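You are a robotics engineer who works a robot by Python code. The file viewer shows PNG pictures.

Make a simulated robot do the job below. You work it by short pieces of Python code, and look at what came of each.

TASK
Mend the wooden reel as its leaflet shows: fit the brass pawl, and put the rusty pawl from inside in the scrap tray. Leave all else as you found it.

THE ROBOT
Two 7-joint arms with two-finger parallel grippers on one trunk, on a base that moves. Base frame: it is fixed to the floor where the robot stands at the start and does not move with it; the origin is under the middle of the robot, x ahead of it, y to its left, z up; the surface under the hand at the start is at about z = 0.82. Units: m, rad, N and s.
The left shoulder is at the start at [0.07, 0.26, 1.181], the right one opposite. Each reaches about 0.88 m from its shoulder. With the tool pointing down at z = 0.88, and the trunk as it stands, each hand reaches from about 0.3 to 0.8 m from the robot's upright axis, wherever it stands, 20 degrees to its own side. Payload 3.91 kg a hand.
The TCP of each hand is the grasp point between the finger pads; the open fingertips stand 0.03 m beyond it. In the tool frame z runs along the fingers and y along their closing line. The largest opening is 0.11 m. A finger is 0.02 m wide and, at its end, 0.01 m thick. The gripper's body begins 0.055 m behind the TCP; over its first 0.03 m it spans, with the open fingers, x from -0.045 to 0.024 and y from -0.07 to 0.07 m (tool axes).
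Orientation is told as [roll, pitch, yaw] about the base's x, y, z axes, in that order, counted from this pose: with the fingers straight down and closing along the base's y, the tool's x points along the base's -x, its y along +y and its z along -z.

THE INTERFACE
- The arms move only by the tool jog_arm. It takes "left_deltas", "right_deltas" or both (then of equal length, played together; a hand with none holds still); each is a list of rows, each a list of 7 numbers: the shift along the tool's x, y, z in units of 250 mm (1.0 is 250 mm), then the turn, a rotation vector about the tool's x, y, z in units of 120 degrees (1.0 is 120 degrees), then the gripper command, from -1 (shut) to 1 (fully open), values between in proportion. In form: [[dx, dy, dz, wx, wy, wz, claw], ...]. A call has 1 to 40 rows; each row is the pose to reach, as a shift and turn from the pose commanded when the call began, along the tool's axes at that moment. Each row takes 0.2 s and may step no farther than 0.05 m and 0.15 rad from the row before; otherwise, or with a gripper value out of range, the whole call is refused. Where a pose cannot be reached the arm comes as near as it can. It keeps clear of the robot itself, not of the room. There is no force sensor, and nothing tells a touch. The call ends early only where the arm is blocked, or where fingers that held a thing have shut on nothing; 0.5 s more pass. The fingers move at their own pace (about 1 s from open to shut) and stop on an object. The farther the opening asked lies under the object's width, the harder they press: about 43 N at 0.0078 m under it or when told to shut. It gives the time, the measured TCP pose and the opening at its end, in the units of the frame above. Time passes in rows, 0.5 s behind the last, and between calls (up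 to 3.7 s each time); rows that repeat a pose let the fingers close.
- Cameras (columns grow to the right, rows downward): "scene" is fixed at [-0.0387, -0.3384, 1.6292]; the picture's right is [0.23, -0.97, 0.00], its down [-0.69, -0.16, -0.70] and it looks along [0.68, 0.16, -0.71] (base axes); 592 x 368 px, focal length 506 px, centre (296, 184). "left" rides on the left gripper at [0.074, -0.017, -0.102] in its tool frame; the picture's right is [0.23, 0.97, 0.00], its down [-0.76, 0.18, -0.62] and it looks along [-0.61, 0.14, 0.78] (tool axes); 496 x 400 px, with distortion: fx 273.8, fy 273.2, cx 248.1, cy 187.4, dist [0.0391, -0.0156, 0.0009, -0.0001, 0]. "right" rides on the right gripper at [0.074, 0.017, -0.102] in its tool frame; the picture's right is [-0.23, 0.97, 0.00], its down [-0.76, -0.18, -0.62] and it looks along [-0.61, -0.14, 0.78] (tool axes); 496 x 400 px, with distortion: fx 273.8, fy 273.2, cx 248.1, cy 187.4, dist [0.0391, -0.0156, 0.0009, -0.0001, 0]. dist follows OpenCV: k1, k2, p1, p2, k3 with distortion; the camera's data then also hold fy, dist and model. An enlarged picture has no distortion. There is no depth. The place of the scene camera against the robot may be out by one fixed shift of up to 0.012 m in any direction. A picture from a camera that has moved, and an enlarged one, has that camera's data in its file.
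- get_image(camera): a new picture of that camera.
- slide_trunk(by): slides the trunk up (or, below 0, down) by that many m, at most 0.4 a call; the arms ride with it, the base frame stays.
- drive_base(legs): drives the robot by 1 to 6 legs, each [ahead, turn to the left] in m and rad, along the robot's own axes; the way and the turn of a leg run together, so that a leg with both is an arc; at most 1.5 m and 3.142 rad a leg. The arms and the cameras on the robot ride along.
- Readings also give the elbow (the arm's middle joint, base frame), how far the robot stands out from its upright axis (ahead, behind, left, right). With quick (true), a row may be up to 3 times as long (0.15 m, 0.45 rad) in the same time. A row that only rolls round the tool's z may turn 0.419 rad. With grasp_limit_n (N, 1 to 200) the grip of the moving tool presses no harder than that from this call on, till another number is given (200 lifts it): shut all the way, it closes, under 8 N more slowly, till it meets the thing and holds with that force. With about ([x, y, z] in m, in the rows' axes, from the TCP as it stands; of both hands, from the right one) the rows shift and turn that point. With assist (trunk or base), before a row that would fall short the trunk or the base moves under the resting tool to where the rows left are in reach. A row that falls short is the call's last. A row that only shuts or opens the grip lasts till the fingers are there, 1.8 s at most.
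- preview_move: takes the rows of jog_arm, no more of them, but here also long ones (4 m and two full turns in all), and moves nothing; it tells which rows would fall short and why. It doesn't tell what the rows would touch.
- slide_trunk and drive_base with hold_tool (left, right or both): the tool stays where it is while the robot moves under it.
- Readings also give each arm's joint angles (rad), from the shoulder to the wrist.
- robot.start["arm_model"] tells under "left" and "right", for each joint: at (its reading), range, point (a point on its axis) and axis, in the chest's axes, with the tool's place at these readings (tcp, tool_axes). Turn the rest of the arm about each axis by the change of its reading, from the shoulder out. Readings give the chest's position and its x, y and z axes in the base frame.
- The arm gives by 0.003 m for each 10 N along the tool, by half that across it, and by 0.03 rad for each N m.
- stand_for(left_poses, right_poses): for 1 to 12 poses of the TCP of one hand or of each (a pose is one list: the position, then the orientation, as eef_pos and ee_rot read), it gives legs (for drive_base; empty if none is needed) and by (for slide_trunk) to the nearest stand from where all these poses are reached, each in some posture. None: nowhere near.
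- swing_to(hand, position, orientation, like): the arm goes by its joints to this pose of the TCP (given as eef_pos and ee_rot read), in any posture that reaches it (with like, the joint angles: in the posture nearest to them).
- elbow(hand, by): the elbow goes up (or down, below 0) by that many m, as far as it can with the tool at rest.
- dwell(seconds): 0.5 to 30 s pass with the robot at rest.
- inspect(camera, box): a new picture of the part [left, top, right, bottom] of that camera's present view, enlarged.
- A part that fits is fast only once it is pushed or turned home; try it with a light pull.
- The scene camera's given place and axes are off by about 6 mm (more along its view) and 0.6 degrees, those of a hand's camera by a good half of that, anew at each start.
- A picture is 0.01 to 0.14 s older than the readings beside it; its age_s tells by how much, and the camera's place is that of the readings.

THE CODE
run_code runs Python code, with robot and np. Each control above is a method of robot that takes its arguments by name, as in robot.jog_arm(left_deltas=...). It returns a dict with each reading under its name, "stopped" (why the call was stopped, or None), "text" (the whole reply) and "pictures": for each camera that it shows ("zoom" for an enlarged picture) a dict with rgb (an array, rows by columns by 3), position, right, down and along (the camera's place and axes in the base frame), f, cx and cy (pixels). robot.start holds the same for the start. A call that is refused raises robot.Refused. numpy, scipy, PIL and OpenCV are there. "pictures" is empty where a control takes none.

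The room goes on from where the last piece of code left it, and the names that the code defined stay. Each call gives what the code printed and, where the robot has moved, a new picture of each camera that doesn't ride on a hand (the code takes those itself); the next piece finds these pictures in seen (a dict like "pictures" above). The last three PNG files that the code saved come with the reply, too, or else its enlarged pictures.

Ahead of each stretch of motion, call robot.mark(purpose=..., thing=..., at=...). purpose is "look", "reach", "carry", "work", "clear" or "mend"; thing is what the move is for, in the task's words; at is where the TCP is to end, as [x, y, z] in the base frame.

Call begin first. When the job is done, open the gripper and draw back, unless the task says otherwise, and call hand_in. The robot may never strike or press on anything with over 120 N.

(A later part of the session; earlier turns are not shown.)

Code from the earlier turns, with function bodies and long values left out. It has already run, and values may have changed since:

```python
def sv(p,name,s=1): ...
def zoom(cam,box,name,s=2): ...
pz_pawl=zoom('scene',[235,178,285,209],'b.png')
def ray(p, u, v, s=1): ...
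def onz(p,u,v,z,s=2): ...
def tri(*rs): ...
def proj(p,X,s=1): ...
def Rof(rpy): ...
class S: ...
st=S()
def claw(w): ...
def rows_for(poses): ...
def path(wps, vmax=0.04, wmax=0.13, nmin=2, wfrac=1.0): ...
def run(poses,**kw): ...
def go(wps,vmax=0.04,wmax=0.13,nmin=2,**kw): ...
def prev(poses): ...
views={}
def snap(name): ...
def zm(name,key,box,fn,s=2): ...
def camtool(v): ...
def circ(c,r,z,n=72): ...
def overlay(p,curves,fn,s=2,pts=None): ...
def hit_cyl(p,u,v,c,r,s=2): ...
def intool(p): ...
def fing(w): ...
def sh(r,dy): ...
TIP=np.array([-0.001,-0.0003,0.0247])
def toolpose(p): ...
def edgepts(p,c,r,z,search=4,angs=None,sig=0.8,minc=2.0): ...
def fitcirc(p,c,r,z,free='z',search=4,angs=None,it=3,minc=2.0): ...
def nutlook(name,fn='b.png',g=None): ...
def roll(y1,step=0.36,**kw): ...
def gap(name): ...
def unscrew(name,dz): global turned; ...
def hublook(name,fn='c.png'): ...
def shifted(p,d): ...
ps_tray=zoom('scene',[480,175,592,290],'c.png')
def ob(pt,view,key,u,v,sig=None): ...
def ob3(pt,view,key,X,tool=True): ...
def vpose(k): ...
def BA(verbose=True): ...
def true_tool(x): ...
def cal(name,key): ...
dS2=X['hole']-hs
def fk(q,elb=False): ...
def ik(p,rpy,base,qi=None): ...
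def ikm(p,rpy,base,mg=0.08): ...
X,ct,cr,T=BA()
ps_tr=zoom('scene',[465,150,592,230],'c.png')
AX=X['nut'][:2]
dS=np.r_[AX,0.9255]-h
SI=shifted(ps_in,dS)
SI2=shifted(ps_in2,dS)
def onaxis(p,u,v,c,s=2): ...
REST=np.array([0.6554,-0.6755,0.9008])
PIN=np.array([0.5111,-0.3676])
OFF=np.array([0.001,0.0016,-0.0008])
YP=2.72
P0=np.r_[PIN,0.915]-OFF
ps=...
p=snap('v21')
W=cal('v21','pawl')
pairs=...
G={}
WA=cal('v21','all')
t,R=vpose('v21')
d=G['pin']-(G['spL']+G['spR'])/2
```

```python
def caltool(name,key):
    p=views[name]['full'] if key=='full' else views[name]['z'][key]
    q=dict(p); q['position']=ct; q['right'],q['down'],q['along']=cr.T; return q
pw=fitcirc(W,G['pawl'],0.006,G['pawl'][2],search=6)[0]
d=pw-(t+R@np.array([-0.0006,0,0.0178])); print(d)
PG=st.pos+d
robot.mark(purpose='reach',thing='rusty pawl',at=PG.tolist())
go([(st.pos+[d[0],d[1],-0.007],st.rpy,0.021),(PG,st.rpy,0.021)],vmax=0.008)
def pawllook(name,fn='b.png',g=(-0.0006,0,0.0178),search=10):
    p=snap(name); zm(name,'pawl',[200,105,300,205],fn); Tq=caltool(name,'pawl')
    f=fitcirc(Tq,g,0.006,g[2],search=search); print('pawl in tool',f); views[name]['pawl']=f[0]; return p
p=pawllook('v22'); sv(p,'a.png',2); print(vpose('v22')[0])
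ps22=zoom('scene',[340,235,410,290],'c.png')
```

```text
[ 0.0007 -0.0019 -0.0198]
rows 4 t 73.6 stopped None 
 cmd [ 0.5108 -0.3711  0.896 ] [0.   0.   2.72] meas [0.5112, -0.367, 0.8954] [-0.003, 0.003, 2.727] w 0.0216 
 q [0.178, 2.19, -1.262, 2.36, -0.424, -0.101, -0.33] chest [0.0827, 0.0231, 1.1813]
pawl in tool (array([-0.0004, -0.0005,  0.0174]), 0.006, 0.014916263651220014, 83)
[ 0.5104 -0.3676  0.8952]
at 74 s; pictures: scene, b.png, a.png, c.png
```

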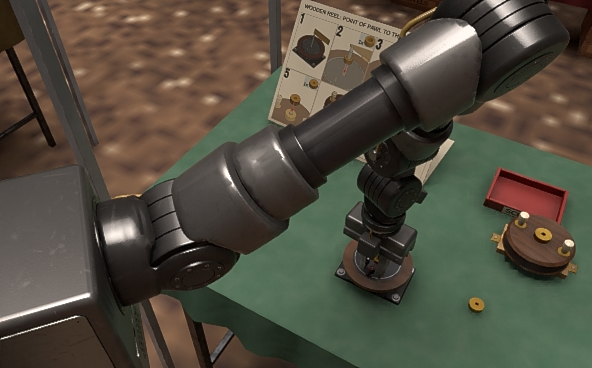

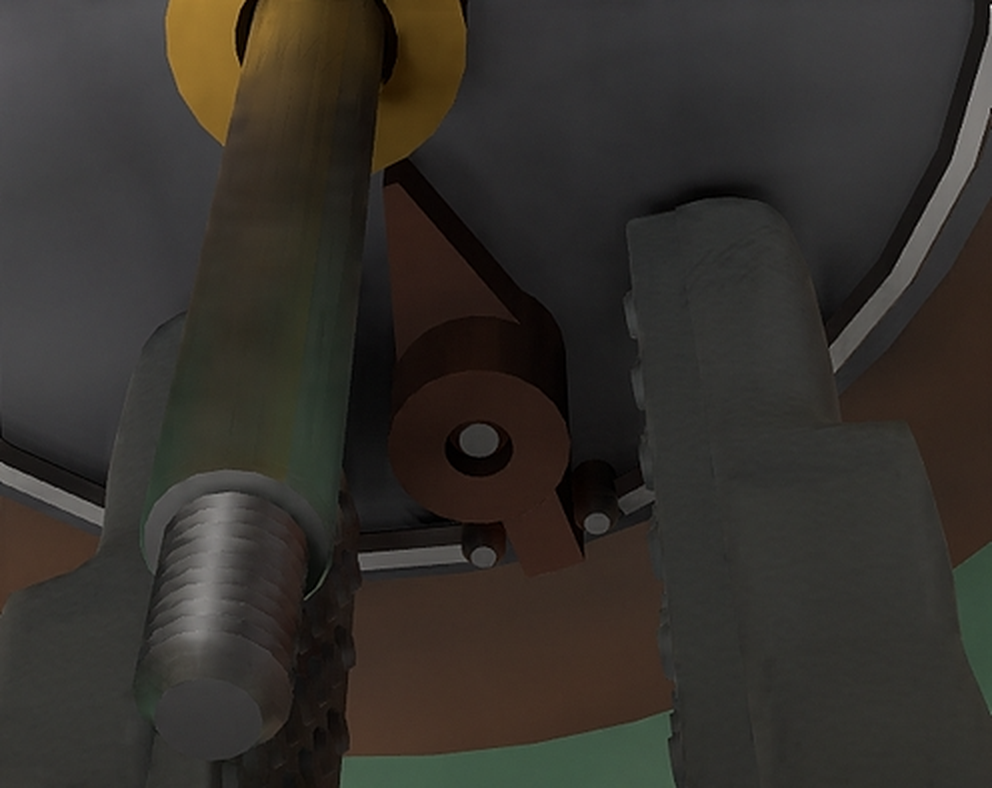

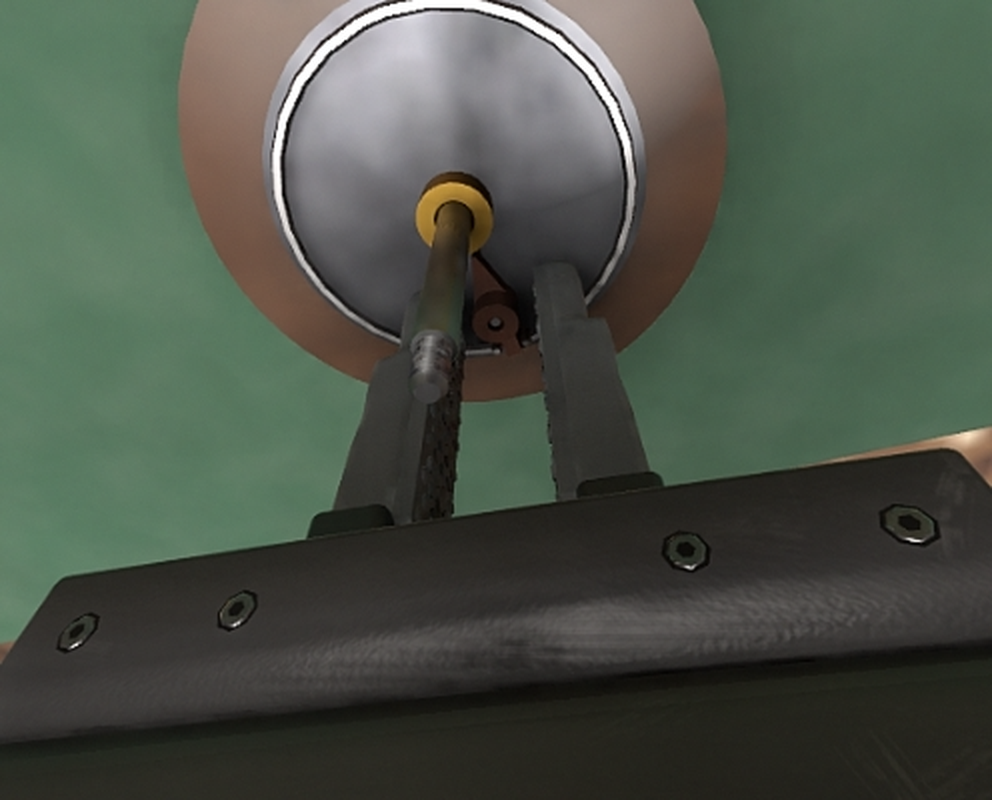

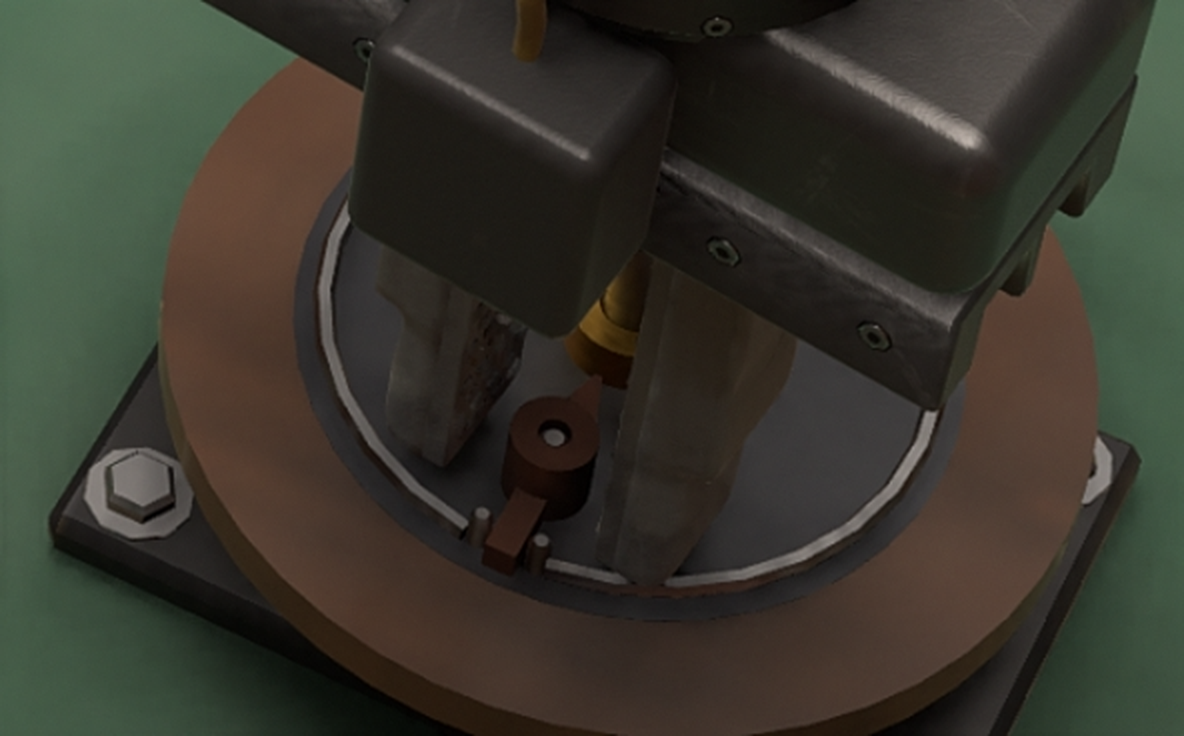

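```python
PG=st.pos+Rof(st.rpy)@np.array([0,-0.0004,0])
robot.mark(purpose='reach',thing='rusty pawl',at=PG.tolist())
r=run([(PG,st.rpy,0.0),(PG,st.rpy,0.0)])
pawllook('v23','a.png')
assert 0.008<r['right_width']<0.013
robot.mark(purpose='carry',thing='rusty pawl',at=(PG+[0,0,0.02]).tolist())
go([(PG+[0,0,0.02],st.rpy,0.0)],vmax=0.006)
pawllook('v24','b.png'); print(vpose('v23')[0],vpose('v24')[0])
ps24=zoom('scene',[340,235,410,290],'c.png')
```

```text
rows 2 t 74.6 stopped None 
 cmd [ 0.511  -0.3708  0.896 ] [0.   0.   2.72] meas [0.5114, -0.367, 0.8953] [-0.002, 0.003, 2.727] w 0.0107 
 q [0.178, 2.189, -1.262, 2.358, -0.424, -0.101, -0.33] chest [0.0828, 0.023, 1.1813]
pawl in tool (array([-0.0002,  0.0001,  0.0167]), 0.006, 0.0167155219077046, 60)
rows 4 t 75.7 stopped None 
 cmd [ 0.511  -0.3708  0.916 ] [0.   0.   2.72] meas [0.5094, -0.3701, 0.9154] [-0.003, 0.003, 2.727] w 0.0107 
 q [0.187, 2.25, -1.244, 2.377, -0.431, -0.052, -0.323] chest [0.0826, 0.0232, 1.1814]
pawl in tool (array([-0.0003,  0.0002,  0.0169]), 0.006, 0.018372225399990345, 62)
[ 0.5106 -0.3676  0.895 ] [ 0.5096 -0.3687  0.9158]
at 76 s; pictures: scene, a.png, b.png, c.png
```

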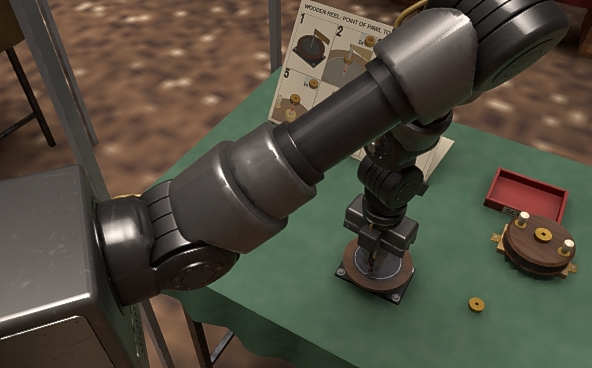

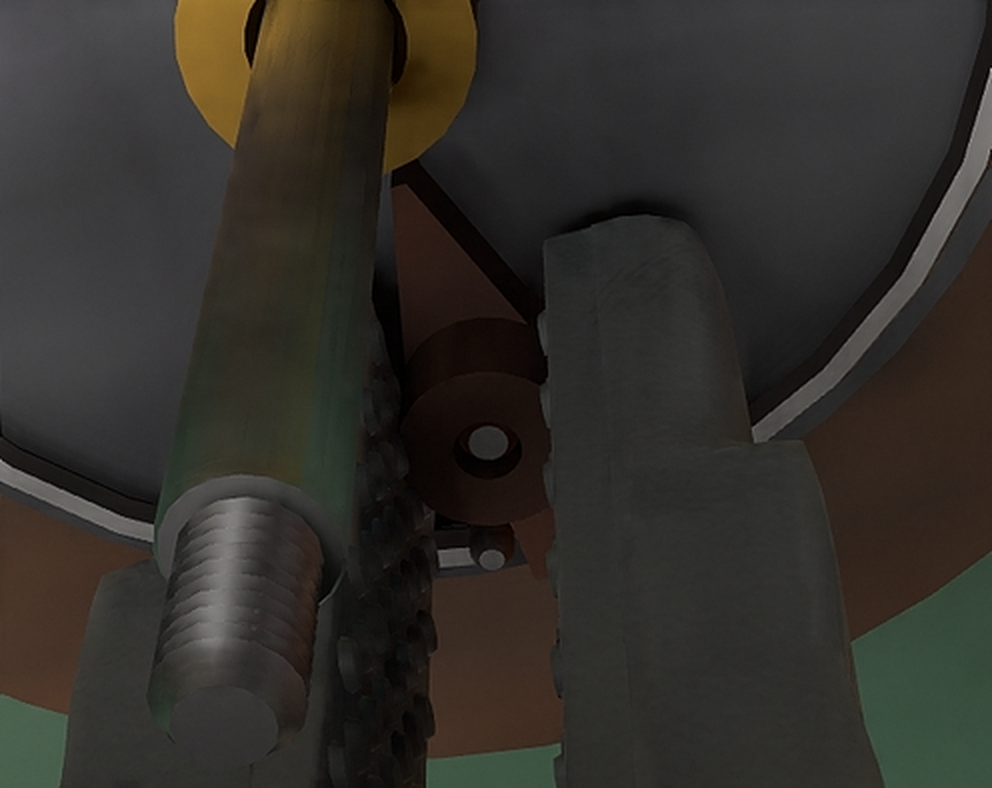

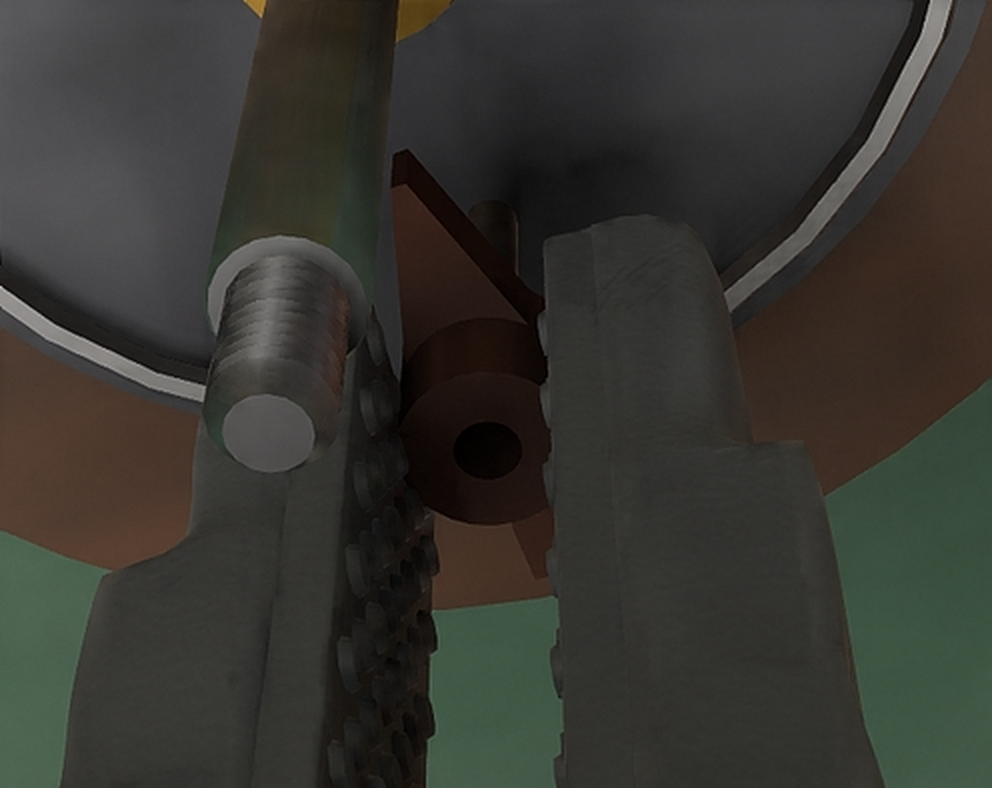

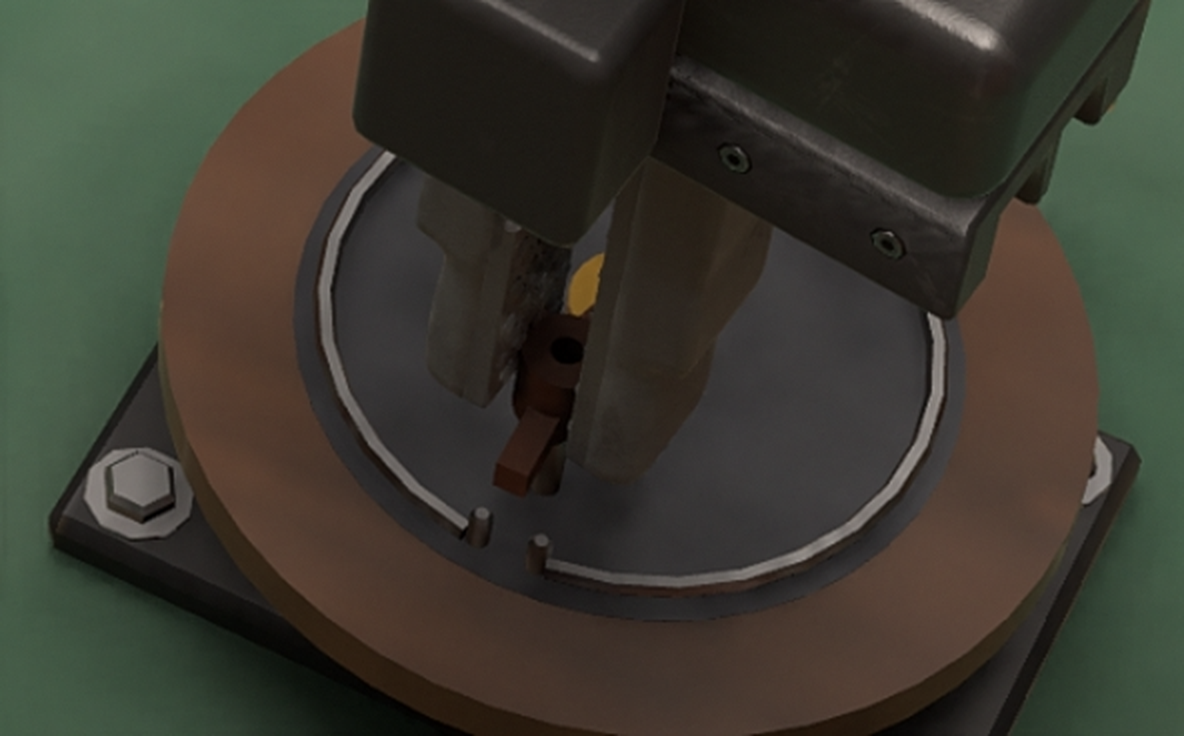

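```python
zm('v24','all',[135,0,335,180],'a.png')
V19=cal('v19','full'); S3=shifted(ps_tray,dS2)
print('floor corner',tri(ray(V19,915,388,2),ray(S3,995,146,2)),'top outer',tri(ray(V19,947,434,2),ray(S3,1036,102,2)),'near top',tri(ray(V19,681,378,2),ray(S3,977,322,2)))
ST=shifted(ps_tr,dS2); c=onz(ST,345,182,0.8487); print(c,onaxis(ST,325,236,c),onz(ST,183,510,0.8237),onz(ST,208,440,0.8487))
for TP in ([0.794,-0.635,0.858],[0.785,-0.625,0.858]):
  for y in (2.3,):
    ps=path([(st.pos+[0,0,0.045],st.rpy,0),([0.53,-0.405,0.99],[0,0,2.68],0),([0.68,-0.55,0.985],[0,0,2.45],0),([TP[0]-0.008,TP[1]+0.003,0.92],[0,0,y],0),(TP,[0,0,y],0)],vmax=0.04); prev(ps)
```

```text
floor corner (array([ 0.8244, -0.7489,  0.8259]), [0.0003860185402283014, 0.0003860185402285429]) top outer (array([ 0.8263, -0.7545,  0.8469]), [0.000414039034986856, 0.00041403903498718253]) near top (array([ 0.7212, -0.7236,  0.8462]), [0.00016380537739791787, 0.00016380537739798281])
[ 0.858  -0.615   0.8487] [ 0.8579 -0.6154  0.8305] [ 0.7635 -0.5814  0.8237] [ 0.7623 -0.5805  0.8487]
right hand would fall short: row 13, 14, 15 (row 13: joint 1 at its end (1 is at the shoulder); short by 0.025 m and 0.0 rad; no clear posture reaches the last pose from here; it does with the tool turned by [-0.384, -0.349, 0.0] rad about the base axes; with assist the robot looks for a place from which the rows are in reach)
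right hand would fall short: row 13, 14, 15 (row 13: joint 1 at its end (1 is at the shoulder); short by 0.005 m and 0.0 rad; the last pose is in reach with the trunk moved by -0.05 m; with assist the robot looks for a place from which the rows are in reach)
at 76 s; pictures: scene, a.png
```

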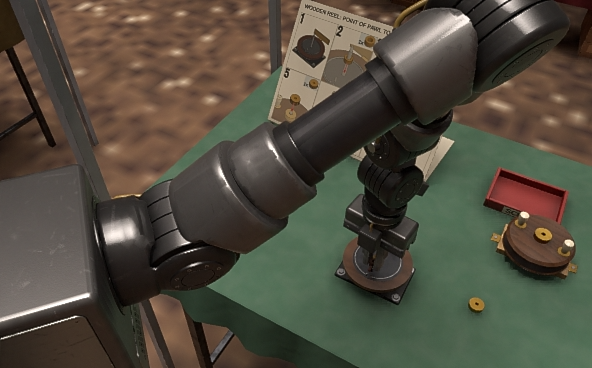

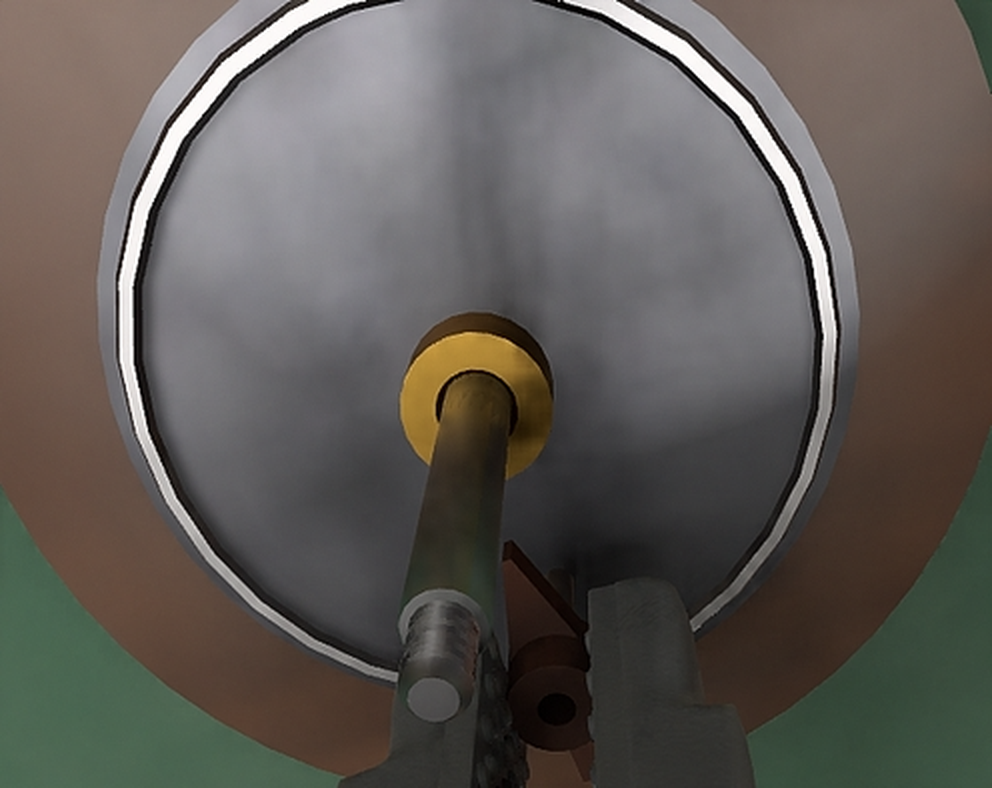

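```python
TP=np.array([0.786,-0.634,0.860]); y=2.3
for pt in (0.10,0.14,0.18,0.24):
    ps=path([(st.pos+[0,0,0.048],st.rpy,0),([0.525,-0.405,0.995],[0,0,2.68],0),([0.68,-0.55,0.985],[0,pt*0.6,2.45],0),([TP[0]-0.008,TP[1]+0.005,0.915],[0,pt,y],0),(TP+[0,0,0.006],[0,pt,y],0)],vmax=0.04)+[(TP,[0,pt,y],0)]
    t=robot.preview_move(right_deltas=rows_for(ps+[(TP-[0,0,0.006],[0,pt,y],0)]))['text']; print(pt,t[:120])
    if t.startswith('every'): break
assert t.startswith('every')
robot.mark(purpose='carry',thing='rusty pawl',at=TP.tolist())
run(ps)
p=pawllook('v25','b.png'); sv(p,'a.png',2); print(vpose('v25')[0])
ps25=zoom('scene',[475,160,575,225],'c.png')
```

```text
0.1 right hand would fall short: row 13, 14, 15, 16 (row 13: joint 1 at its end (1 is at the shoulder); short by 0.004 m and
0.14 right hand would fall short: row 14, 15, 16 (row 14: joint 1 at its end (1 is at the shoulder); short by 0.009 m and 0.0
0.18 right hand would fall short: row 16 (row 16: joint 1 at its end (1 is at the shoulder); short by 0.007 m and 0.0 rad; an
0.24 every row is in reach
rows 15 t 79.2 stopped None 
 cmd [ 0.786 -0.634  0.86 ] [0.   0.24 2.3 ] meas [0.7875, -0.6324, 0.8623] [-0.009, 0.242, 2.304] w 0.0107 
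 q [-1.03, 1.789, -0.293, 0.714, -0.311, 0.702, -0.195] chest [0.0814, 0.0254, 1.1824]
pawl in tool (array([0.0004, 0.0003, 0.0159]), 0.006, 0.017260140139041275, 58)
[ 0.787  -0.6314  0.8621]
at 79 s; pictures: scene, b.png, a.png, c.png
```

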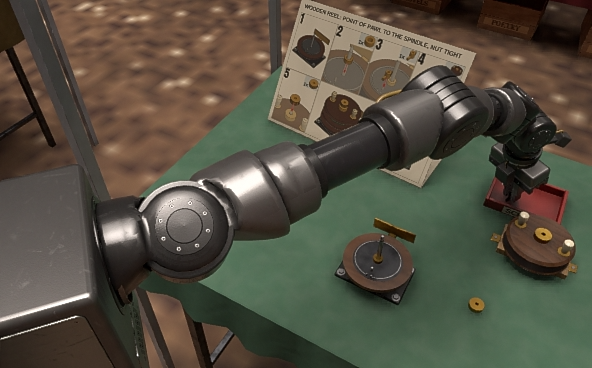

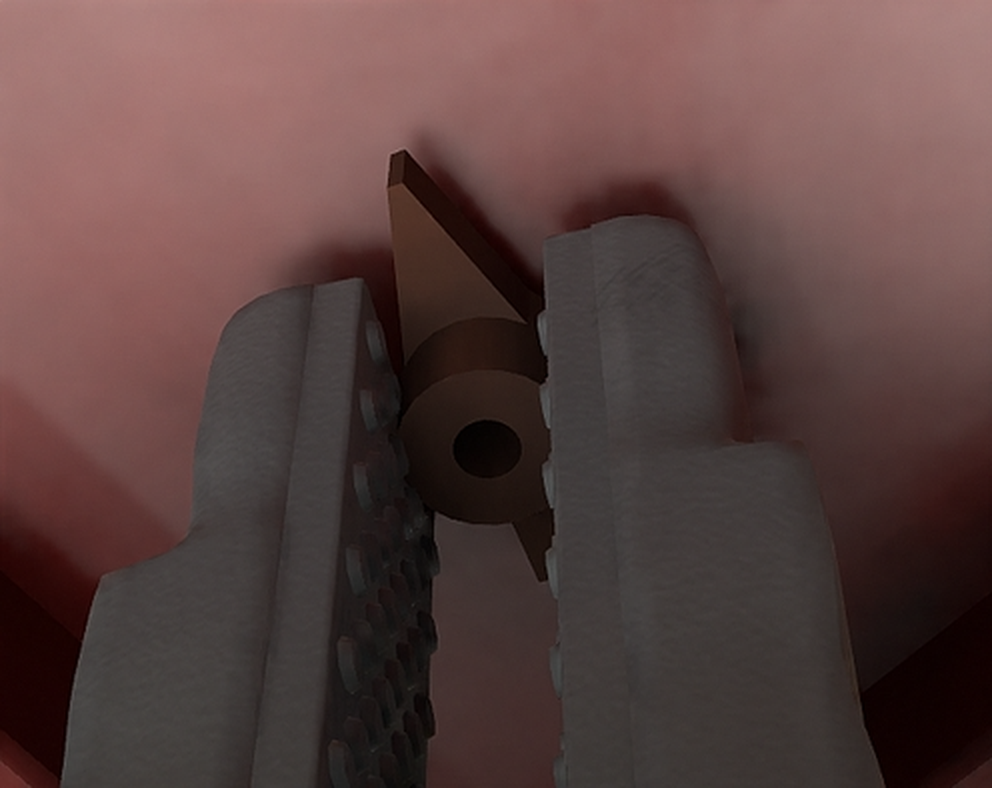

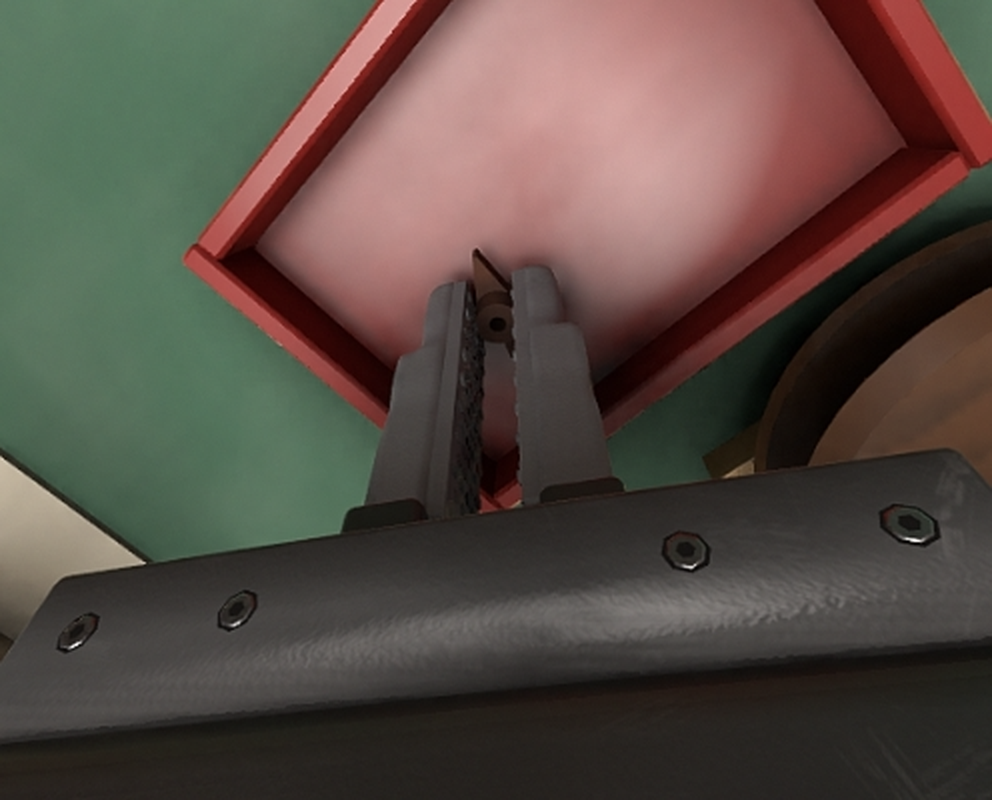

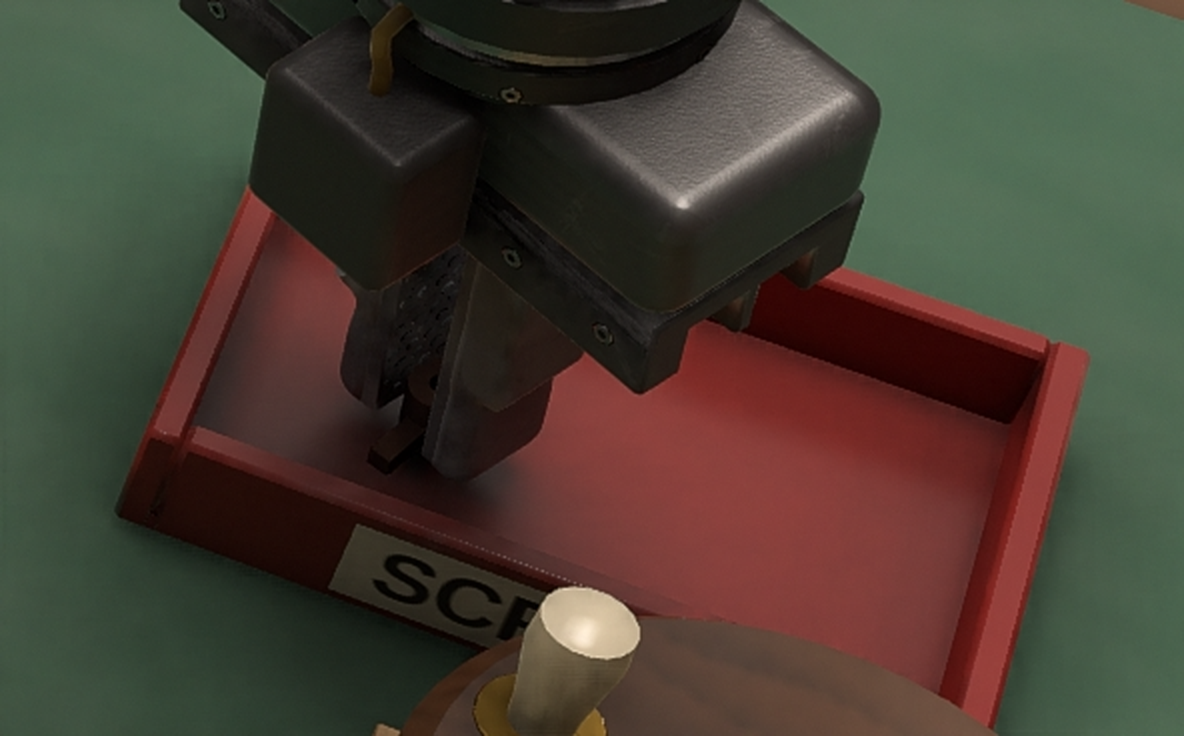

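```python
SP=shifted(pz_pawl,dS)
bp=fitcirc(SP,onz(SP,597,321,0.8357),0.006,0.8357,free='r',search=4); print(bp); BP=bp[0]
d=onz(SP,776,399,0.829)-onz(SP,431,351,0.829); bdir=np.arctan2(d[1],d[0]); YB=bdir+0.295+YP; print(bdir,YB)
P0=np.r_[BP[:2],0.875]-OFF
ps=[(st.pos,st.rpy,0.024)]
w_=st.w; st.w=0.024
ps2=path([(st.pos+[-0.008,0.008,0.045],[0,0.22,2.3],0.024),([0.72,-0.57,0.975],[0,0.1,2.15],0.024),([0.65,-0.43,1.0],[0,0,1.95],0.024),([0.66,-0.22,0.975],[0,0,YB+0.1],0.024),([P0[0]-0.002,P0[1]-0.008,0.915],[0,0,YB],0.024),(P0,[0,0,YB],0.024)],vmax=0.042); st.w=w_
t=robot.preview_move(right_deltas=rows_for(ps2+[(P0-[0,0,0.025],[0,0,YB],0.024)]))['text']; print(t)
robot.mark(purpose='clear',thing='rusty pawl',at=st.pos.tolist())
run(ps)
p=snap('v26'); sv(p,'c.png',2)
assert t.startswith('every')
robot.mark(purpose='reach',thing='brass pawl',at=[*BP[:2],0.853])
run(ps2)
p=snap('v27'); sv(p,'a.png',2); zm('v27','pawl',[200,85,300,185],'b.png'); print(vpose('v27')[0])
```

```text
(array([ 0.6838, -0.1067,  0.8357]), np.float64(0.006032253768043525), 0.034511266366497956, 88)
-1.526570206868478 1.488429793131522
every row is in reach
rows 1 t 79.9 stopped None 
 cmd [ 0.786 -0.634  0.86 ] [0.   0.24 2.3 ] meas [0.7872, -0.6319, 0.8593] [-0.002, 0.235, 2.306] w 0.0238 
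 q [-1.049, 1.792, -0.286, 0.712, -0.307, 0.705, -0.188] chest [0.0817, 0.025, 1.181]
rows 18 t 84.1 stopped None 
 cmd [ 0.6828 -0.1083  0.8758] [0.     0.     1.4884] meas [0.6816, -0.1047, 0.8776] [0.001, -0.002, 1.494] w 0.0238 
 q [-0.922, 2.318, 0.281, 2.028, -0.705, 0.084, 1.618] chest [0.0819, 0.0251, 1.1813]
[ 0.6818 -0.1038  0.8772]
at 84 s; pictures: scene, c.png, a.png, b.png
```

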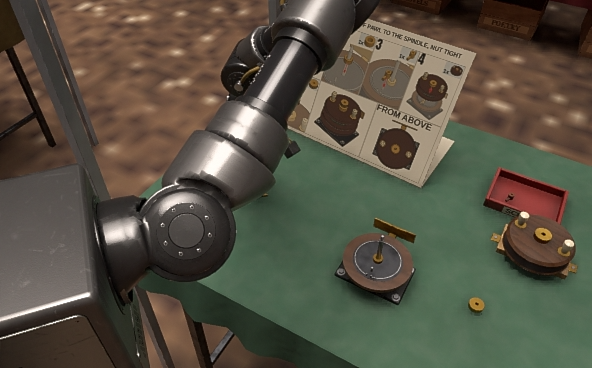

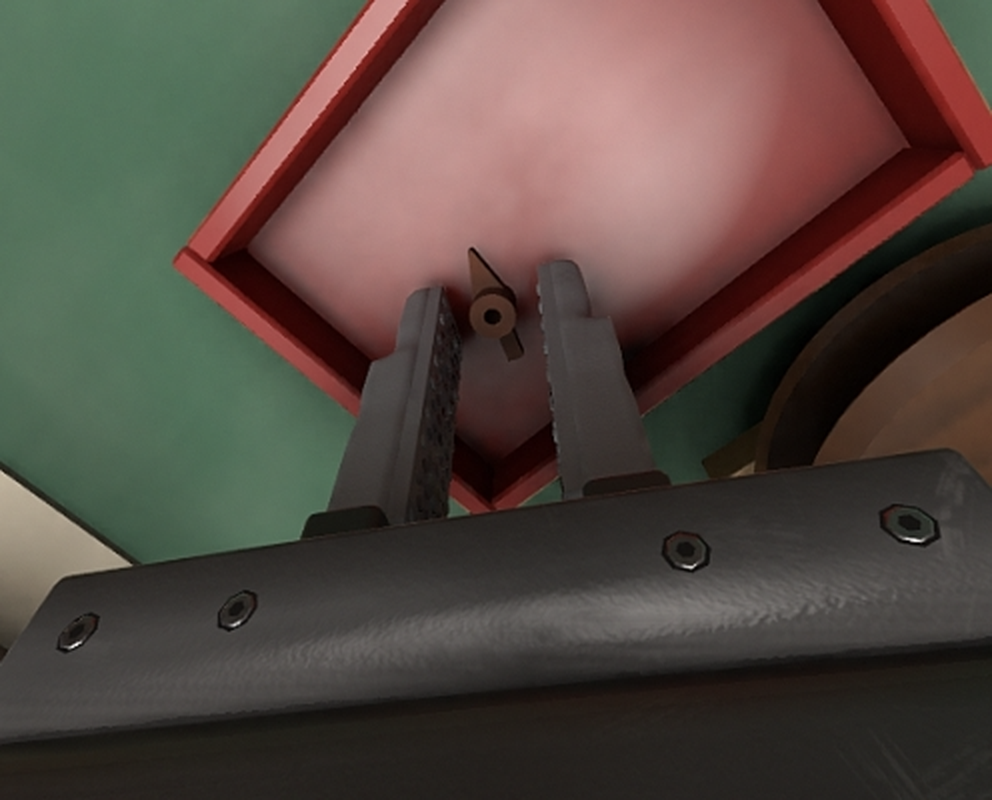

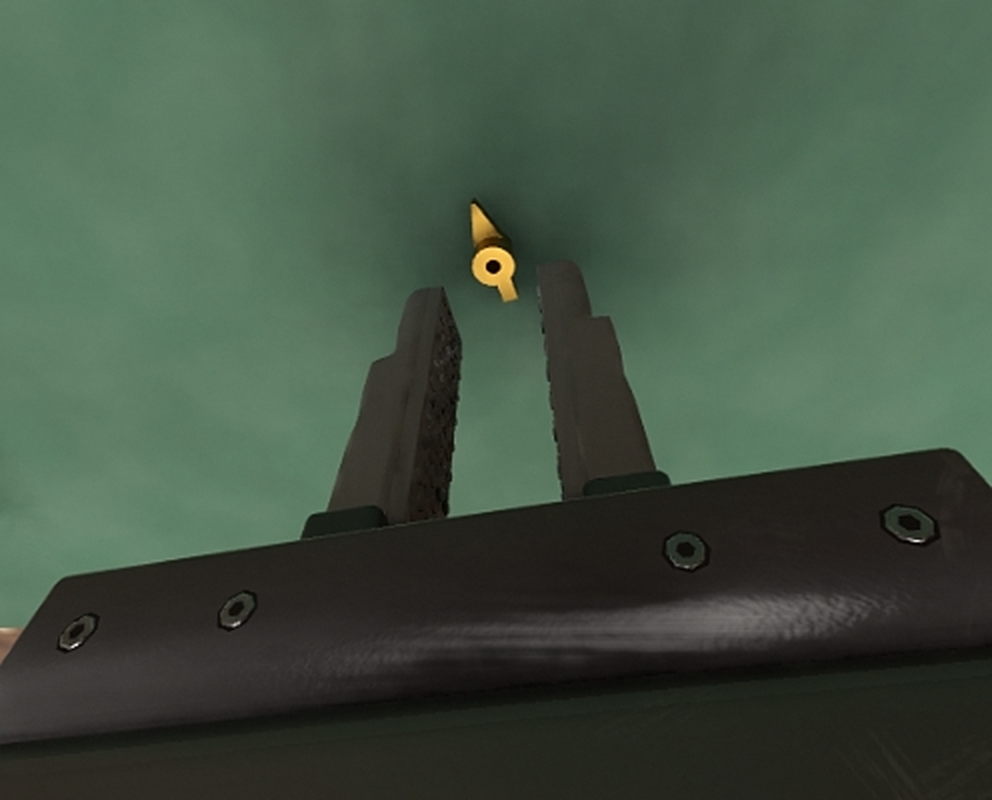

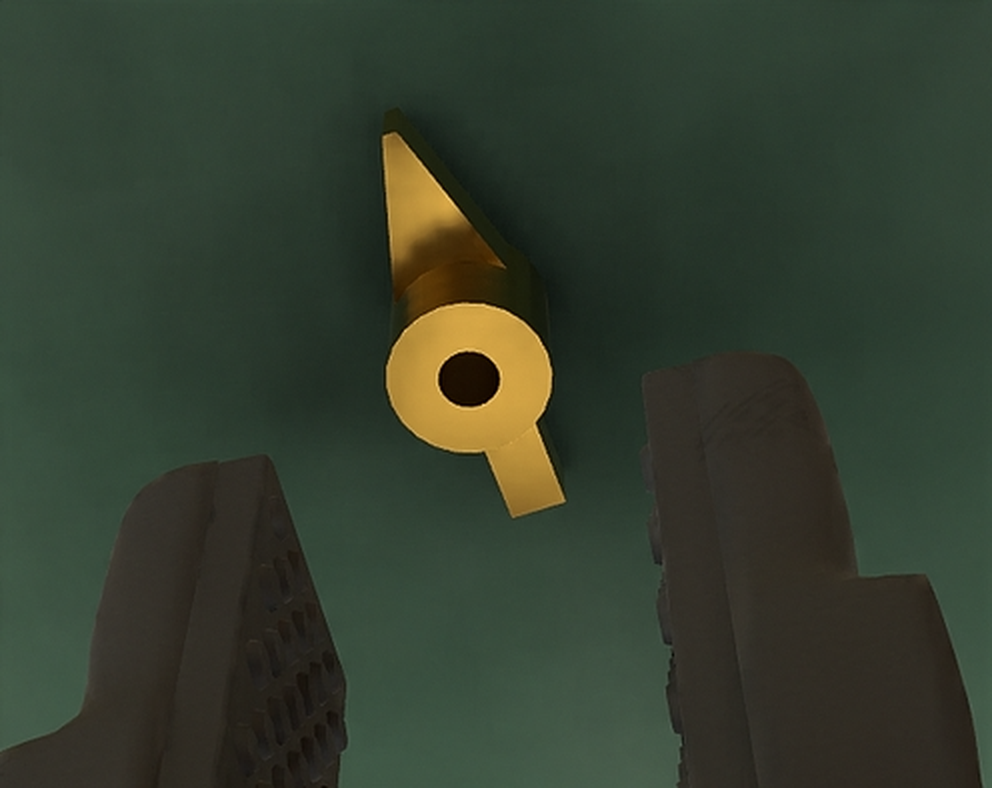

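```python
Tq=caltool('v27','pawl'); f=fitcirc(Tq,onz(Tq,469,379,0.0415),0.006,0.0415,search=5); print(f); c=f[0]
def pdir(Tq,pt,t1,t2,z):
    d=onz(Tq,*pt,z)-(onz(Tq,*t1,z)+onz(Tq,*t2,z))/2; return np.arctan2(d[1],d[0]),np.linalg.norm(d)
print('brass',pdir(Tq,(389,134),(514,517),(565,501),c[2]+0.007),'rusty',pdir(caltool('v22','pawl'),(392,184),(527,577),(584,559),0.0174+0.007))
d=Rof(st.rpy)@(c-np.array([-0.0004,0,0.0173])); print(d)
assert np.linalg.norm(d[:2])<0.008 and -0.03<d[2]<-0.018
BG=st.pos+d
robot.mark(purpose='reach',thing='brass pawl',at=BG.tolist())
go([(st.pos+[d[0],d[1],-0.01],st.rpy,0.02),(BG,st.rpy,0.02)],vmax=0.009)
pawllook('v28','b.png'); print(vpose('v28')[0])
ps_empty=zoom('scene',[352,250,398,284],'a.png')
zoom('scene',[475,160,575,225],'c.png');
```

```text
(array([ 0.0046, -0.0002,  0.0398]), 0.006, 0.015210599460871877, 88)
brass (np.float64(-0.11815775974711452), np.float64(0.03240870508004252)) rusty (np.float64(-0.11762241062590086), np.float64(0.03242451471396501))
[-0.0003 -0.005  -0.0225]
rows 4 t 85.2 stopped None 
 cmd [ 0.6825 -0.1133  0.8533] [0.     0.     1.4884] meas [0.68, -0.1101, 0.8546] [0.001, -0.002, 1.494] w 0.0197 
 q [-0.986, 2.307, 0.281, 2.009, -0.674, 0.044, 1.6] chest [0.0818, 0.0249, 1.1813]
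pawl in tool (array([-0.0005, -0.0002,  0.018 ]), 0.006, 0.015242057325799436, 90)
[ 0.6795 -0.1093  0.854 ]
at 85 s; pictures: scene, b.png, a.png, c.png
```

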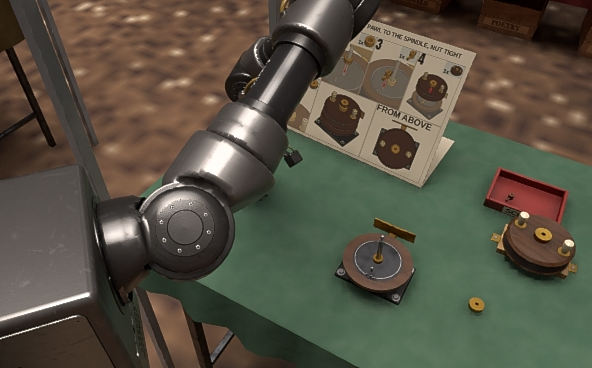

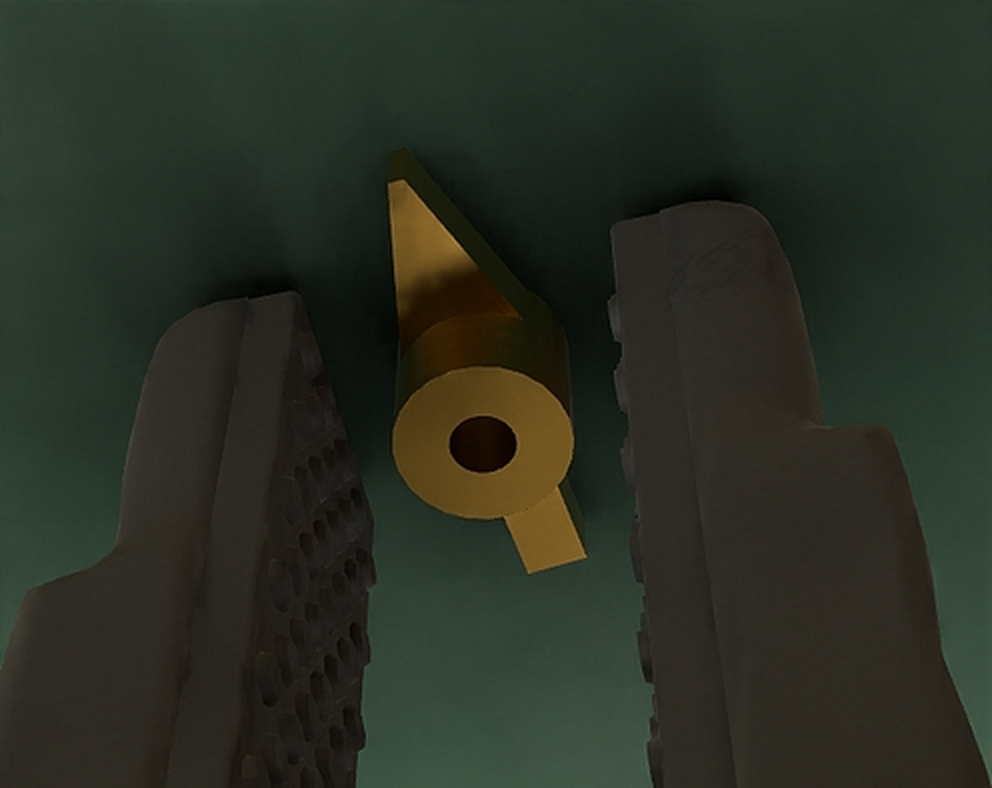

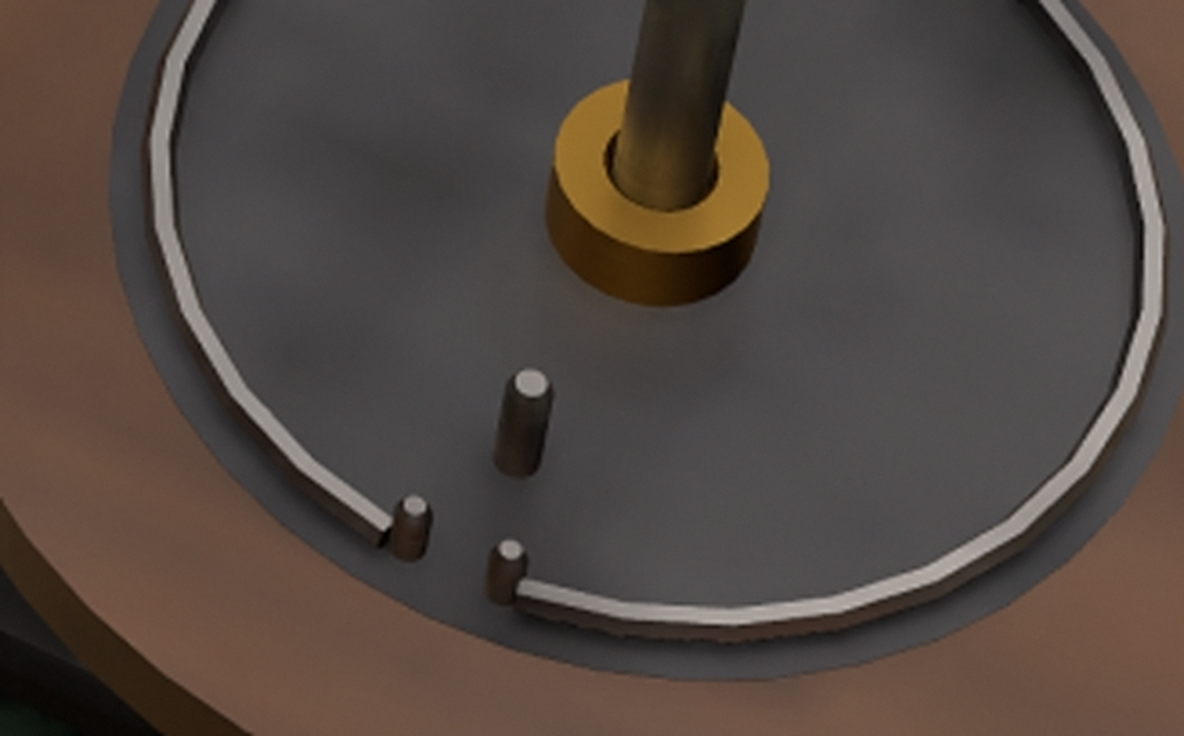

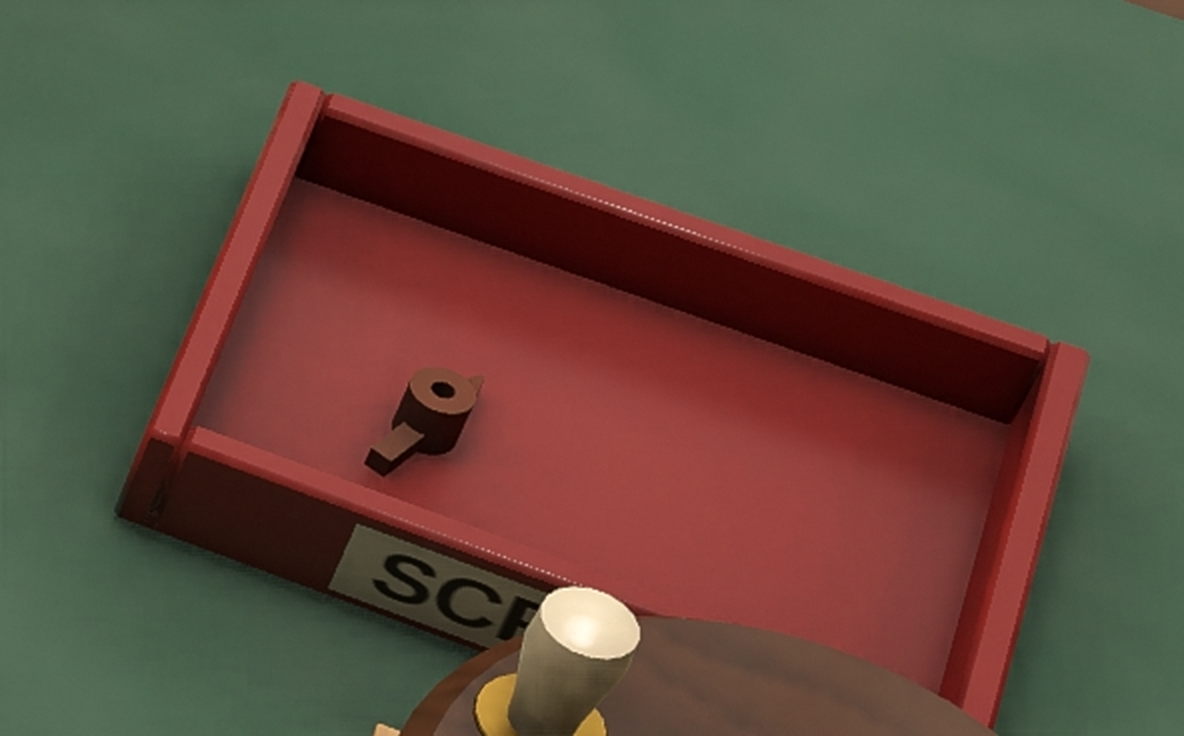

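```python
BG=st.pos+Rof(st.rpy)@np.array([0,-0.0002,0.0005])
robot.mark(purpose='reach',thing='brass pawl',at=BG.tolist())
r=run([(BG,st.rpy,0.0),(BG,st.rpy,0.0)])
pawllook('v29','a.png')
assert 0.008<r['right_width']<0.013
P1=np.array([0.5108,-0.3709,0.912])
ps=path([(st.pos+[-0.002,-0.003,0.03],[0,0,YB+0.02],0),([0.61,-0.21,0.975],[0,0,2.0],0),([0.52,-0.34,0.992],[0,0,2.6],0),([P1[0],P1[1]+0.001,0.962],[0,0,YP],0),(P1+[0,0,0.004],[0,0,YP],0)],vmax=0.036)+[(P1,[0,0,YP],0)]
t=robot.preview_move(right_deltas=rows_for(ps+[(P1-[0,0,0.022],[0,0,YP],0)]))['text']; print(t)
assert t.startswith('every')
robot.mark(purpose='carry',thing='brass pawl',at=[0.5105,-0.3678,0.896])
run(ps)
p=pawllook('v30','b.png'); zm('v30','all',[135,0,335,180],'d.png'); print(vpose('v30')[0])
ps30=zoom('scene',[352,250,398,284],'c.png')
```

```text
rows 2 t 86.2 stopped None 
 cmd [ 0.6827 -0.1133  0.8528] [0.     0.     1.4884] meas [0.6805, -0.1102, 0.8559] [0.001, 0.0, 1.494] w 0.0107 
 q [-0.984, 2.309, 0.281, 2.009, -0.674, 0.047, 1.6] chest [0.0817, 0.025, 1.1813]
pawl in tool (array([-0.0003,  0.0002,  0.0181]), 0.006, 0.01758234293900828, 62)
every row is in reach
rows 15 t 89.6 stopped None 
 cmd [ 0.5108 -0.3709  0.912 ] [0.   0.   2.72] meas [0.51, -0.3685, 0.9121] [-0.003, -0.005, 2.724] w 0.0107 
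 q [0.634, 2.155, -1.318, 2.374, -0.834, -0.047, -0.302] chest [0.0824, 0.025, 1.183]
pawl in tool (array([-0.0003,  0.0001,  0.0182]), 0.006, 0.016660860747965897, 59)
[ 0.5098 -0.3679  0.9115]
at 90 s; pictures: scene, b.png, d.png, c.png
```

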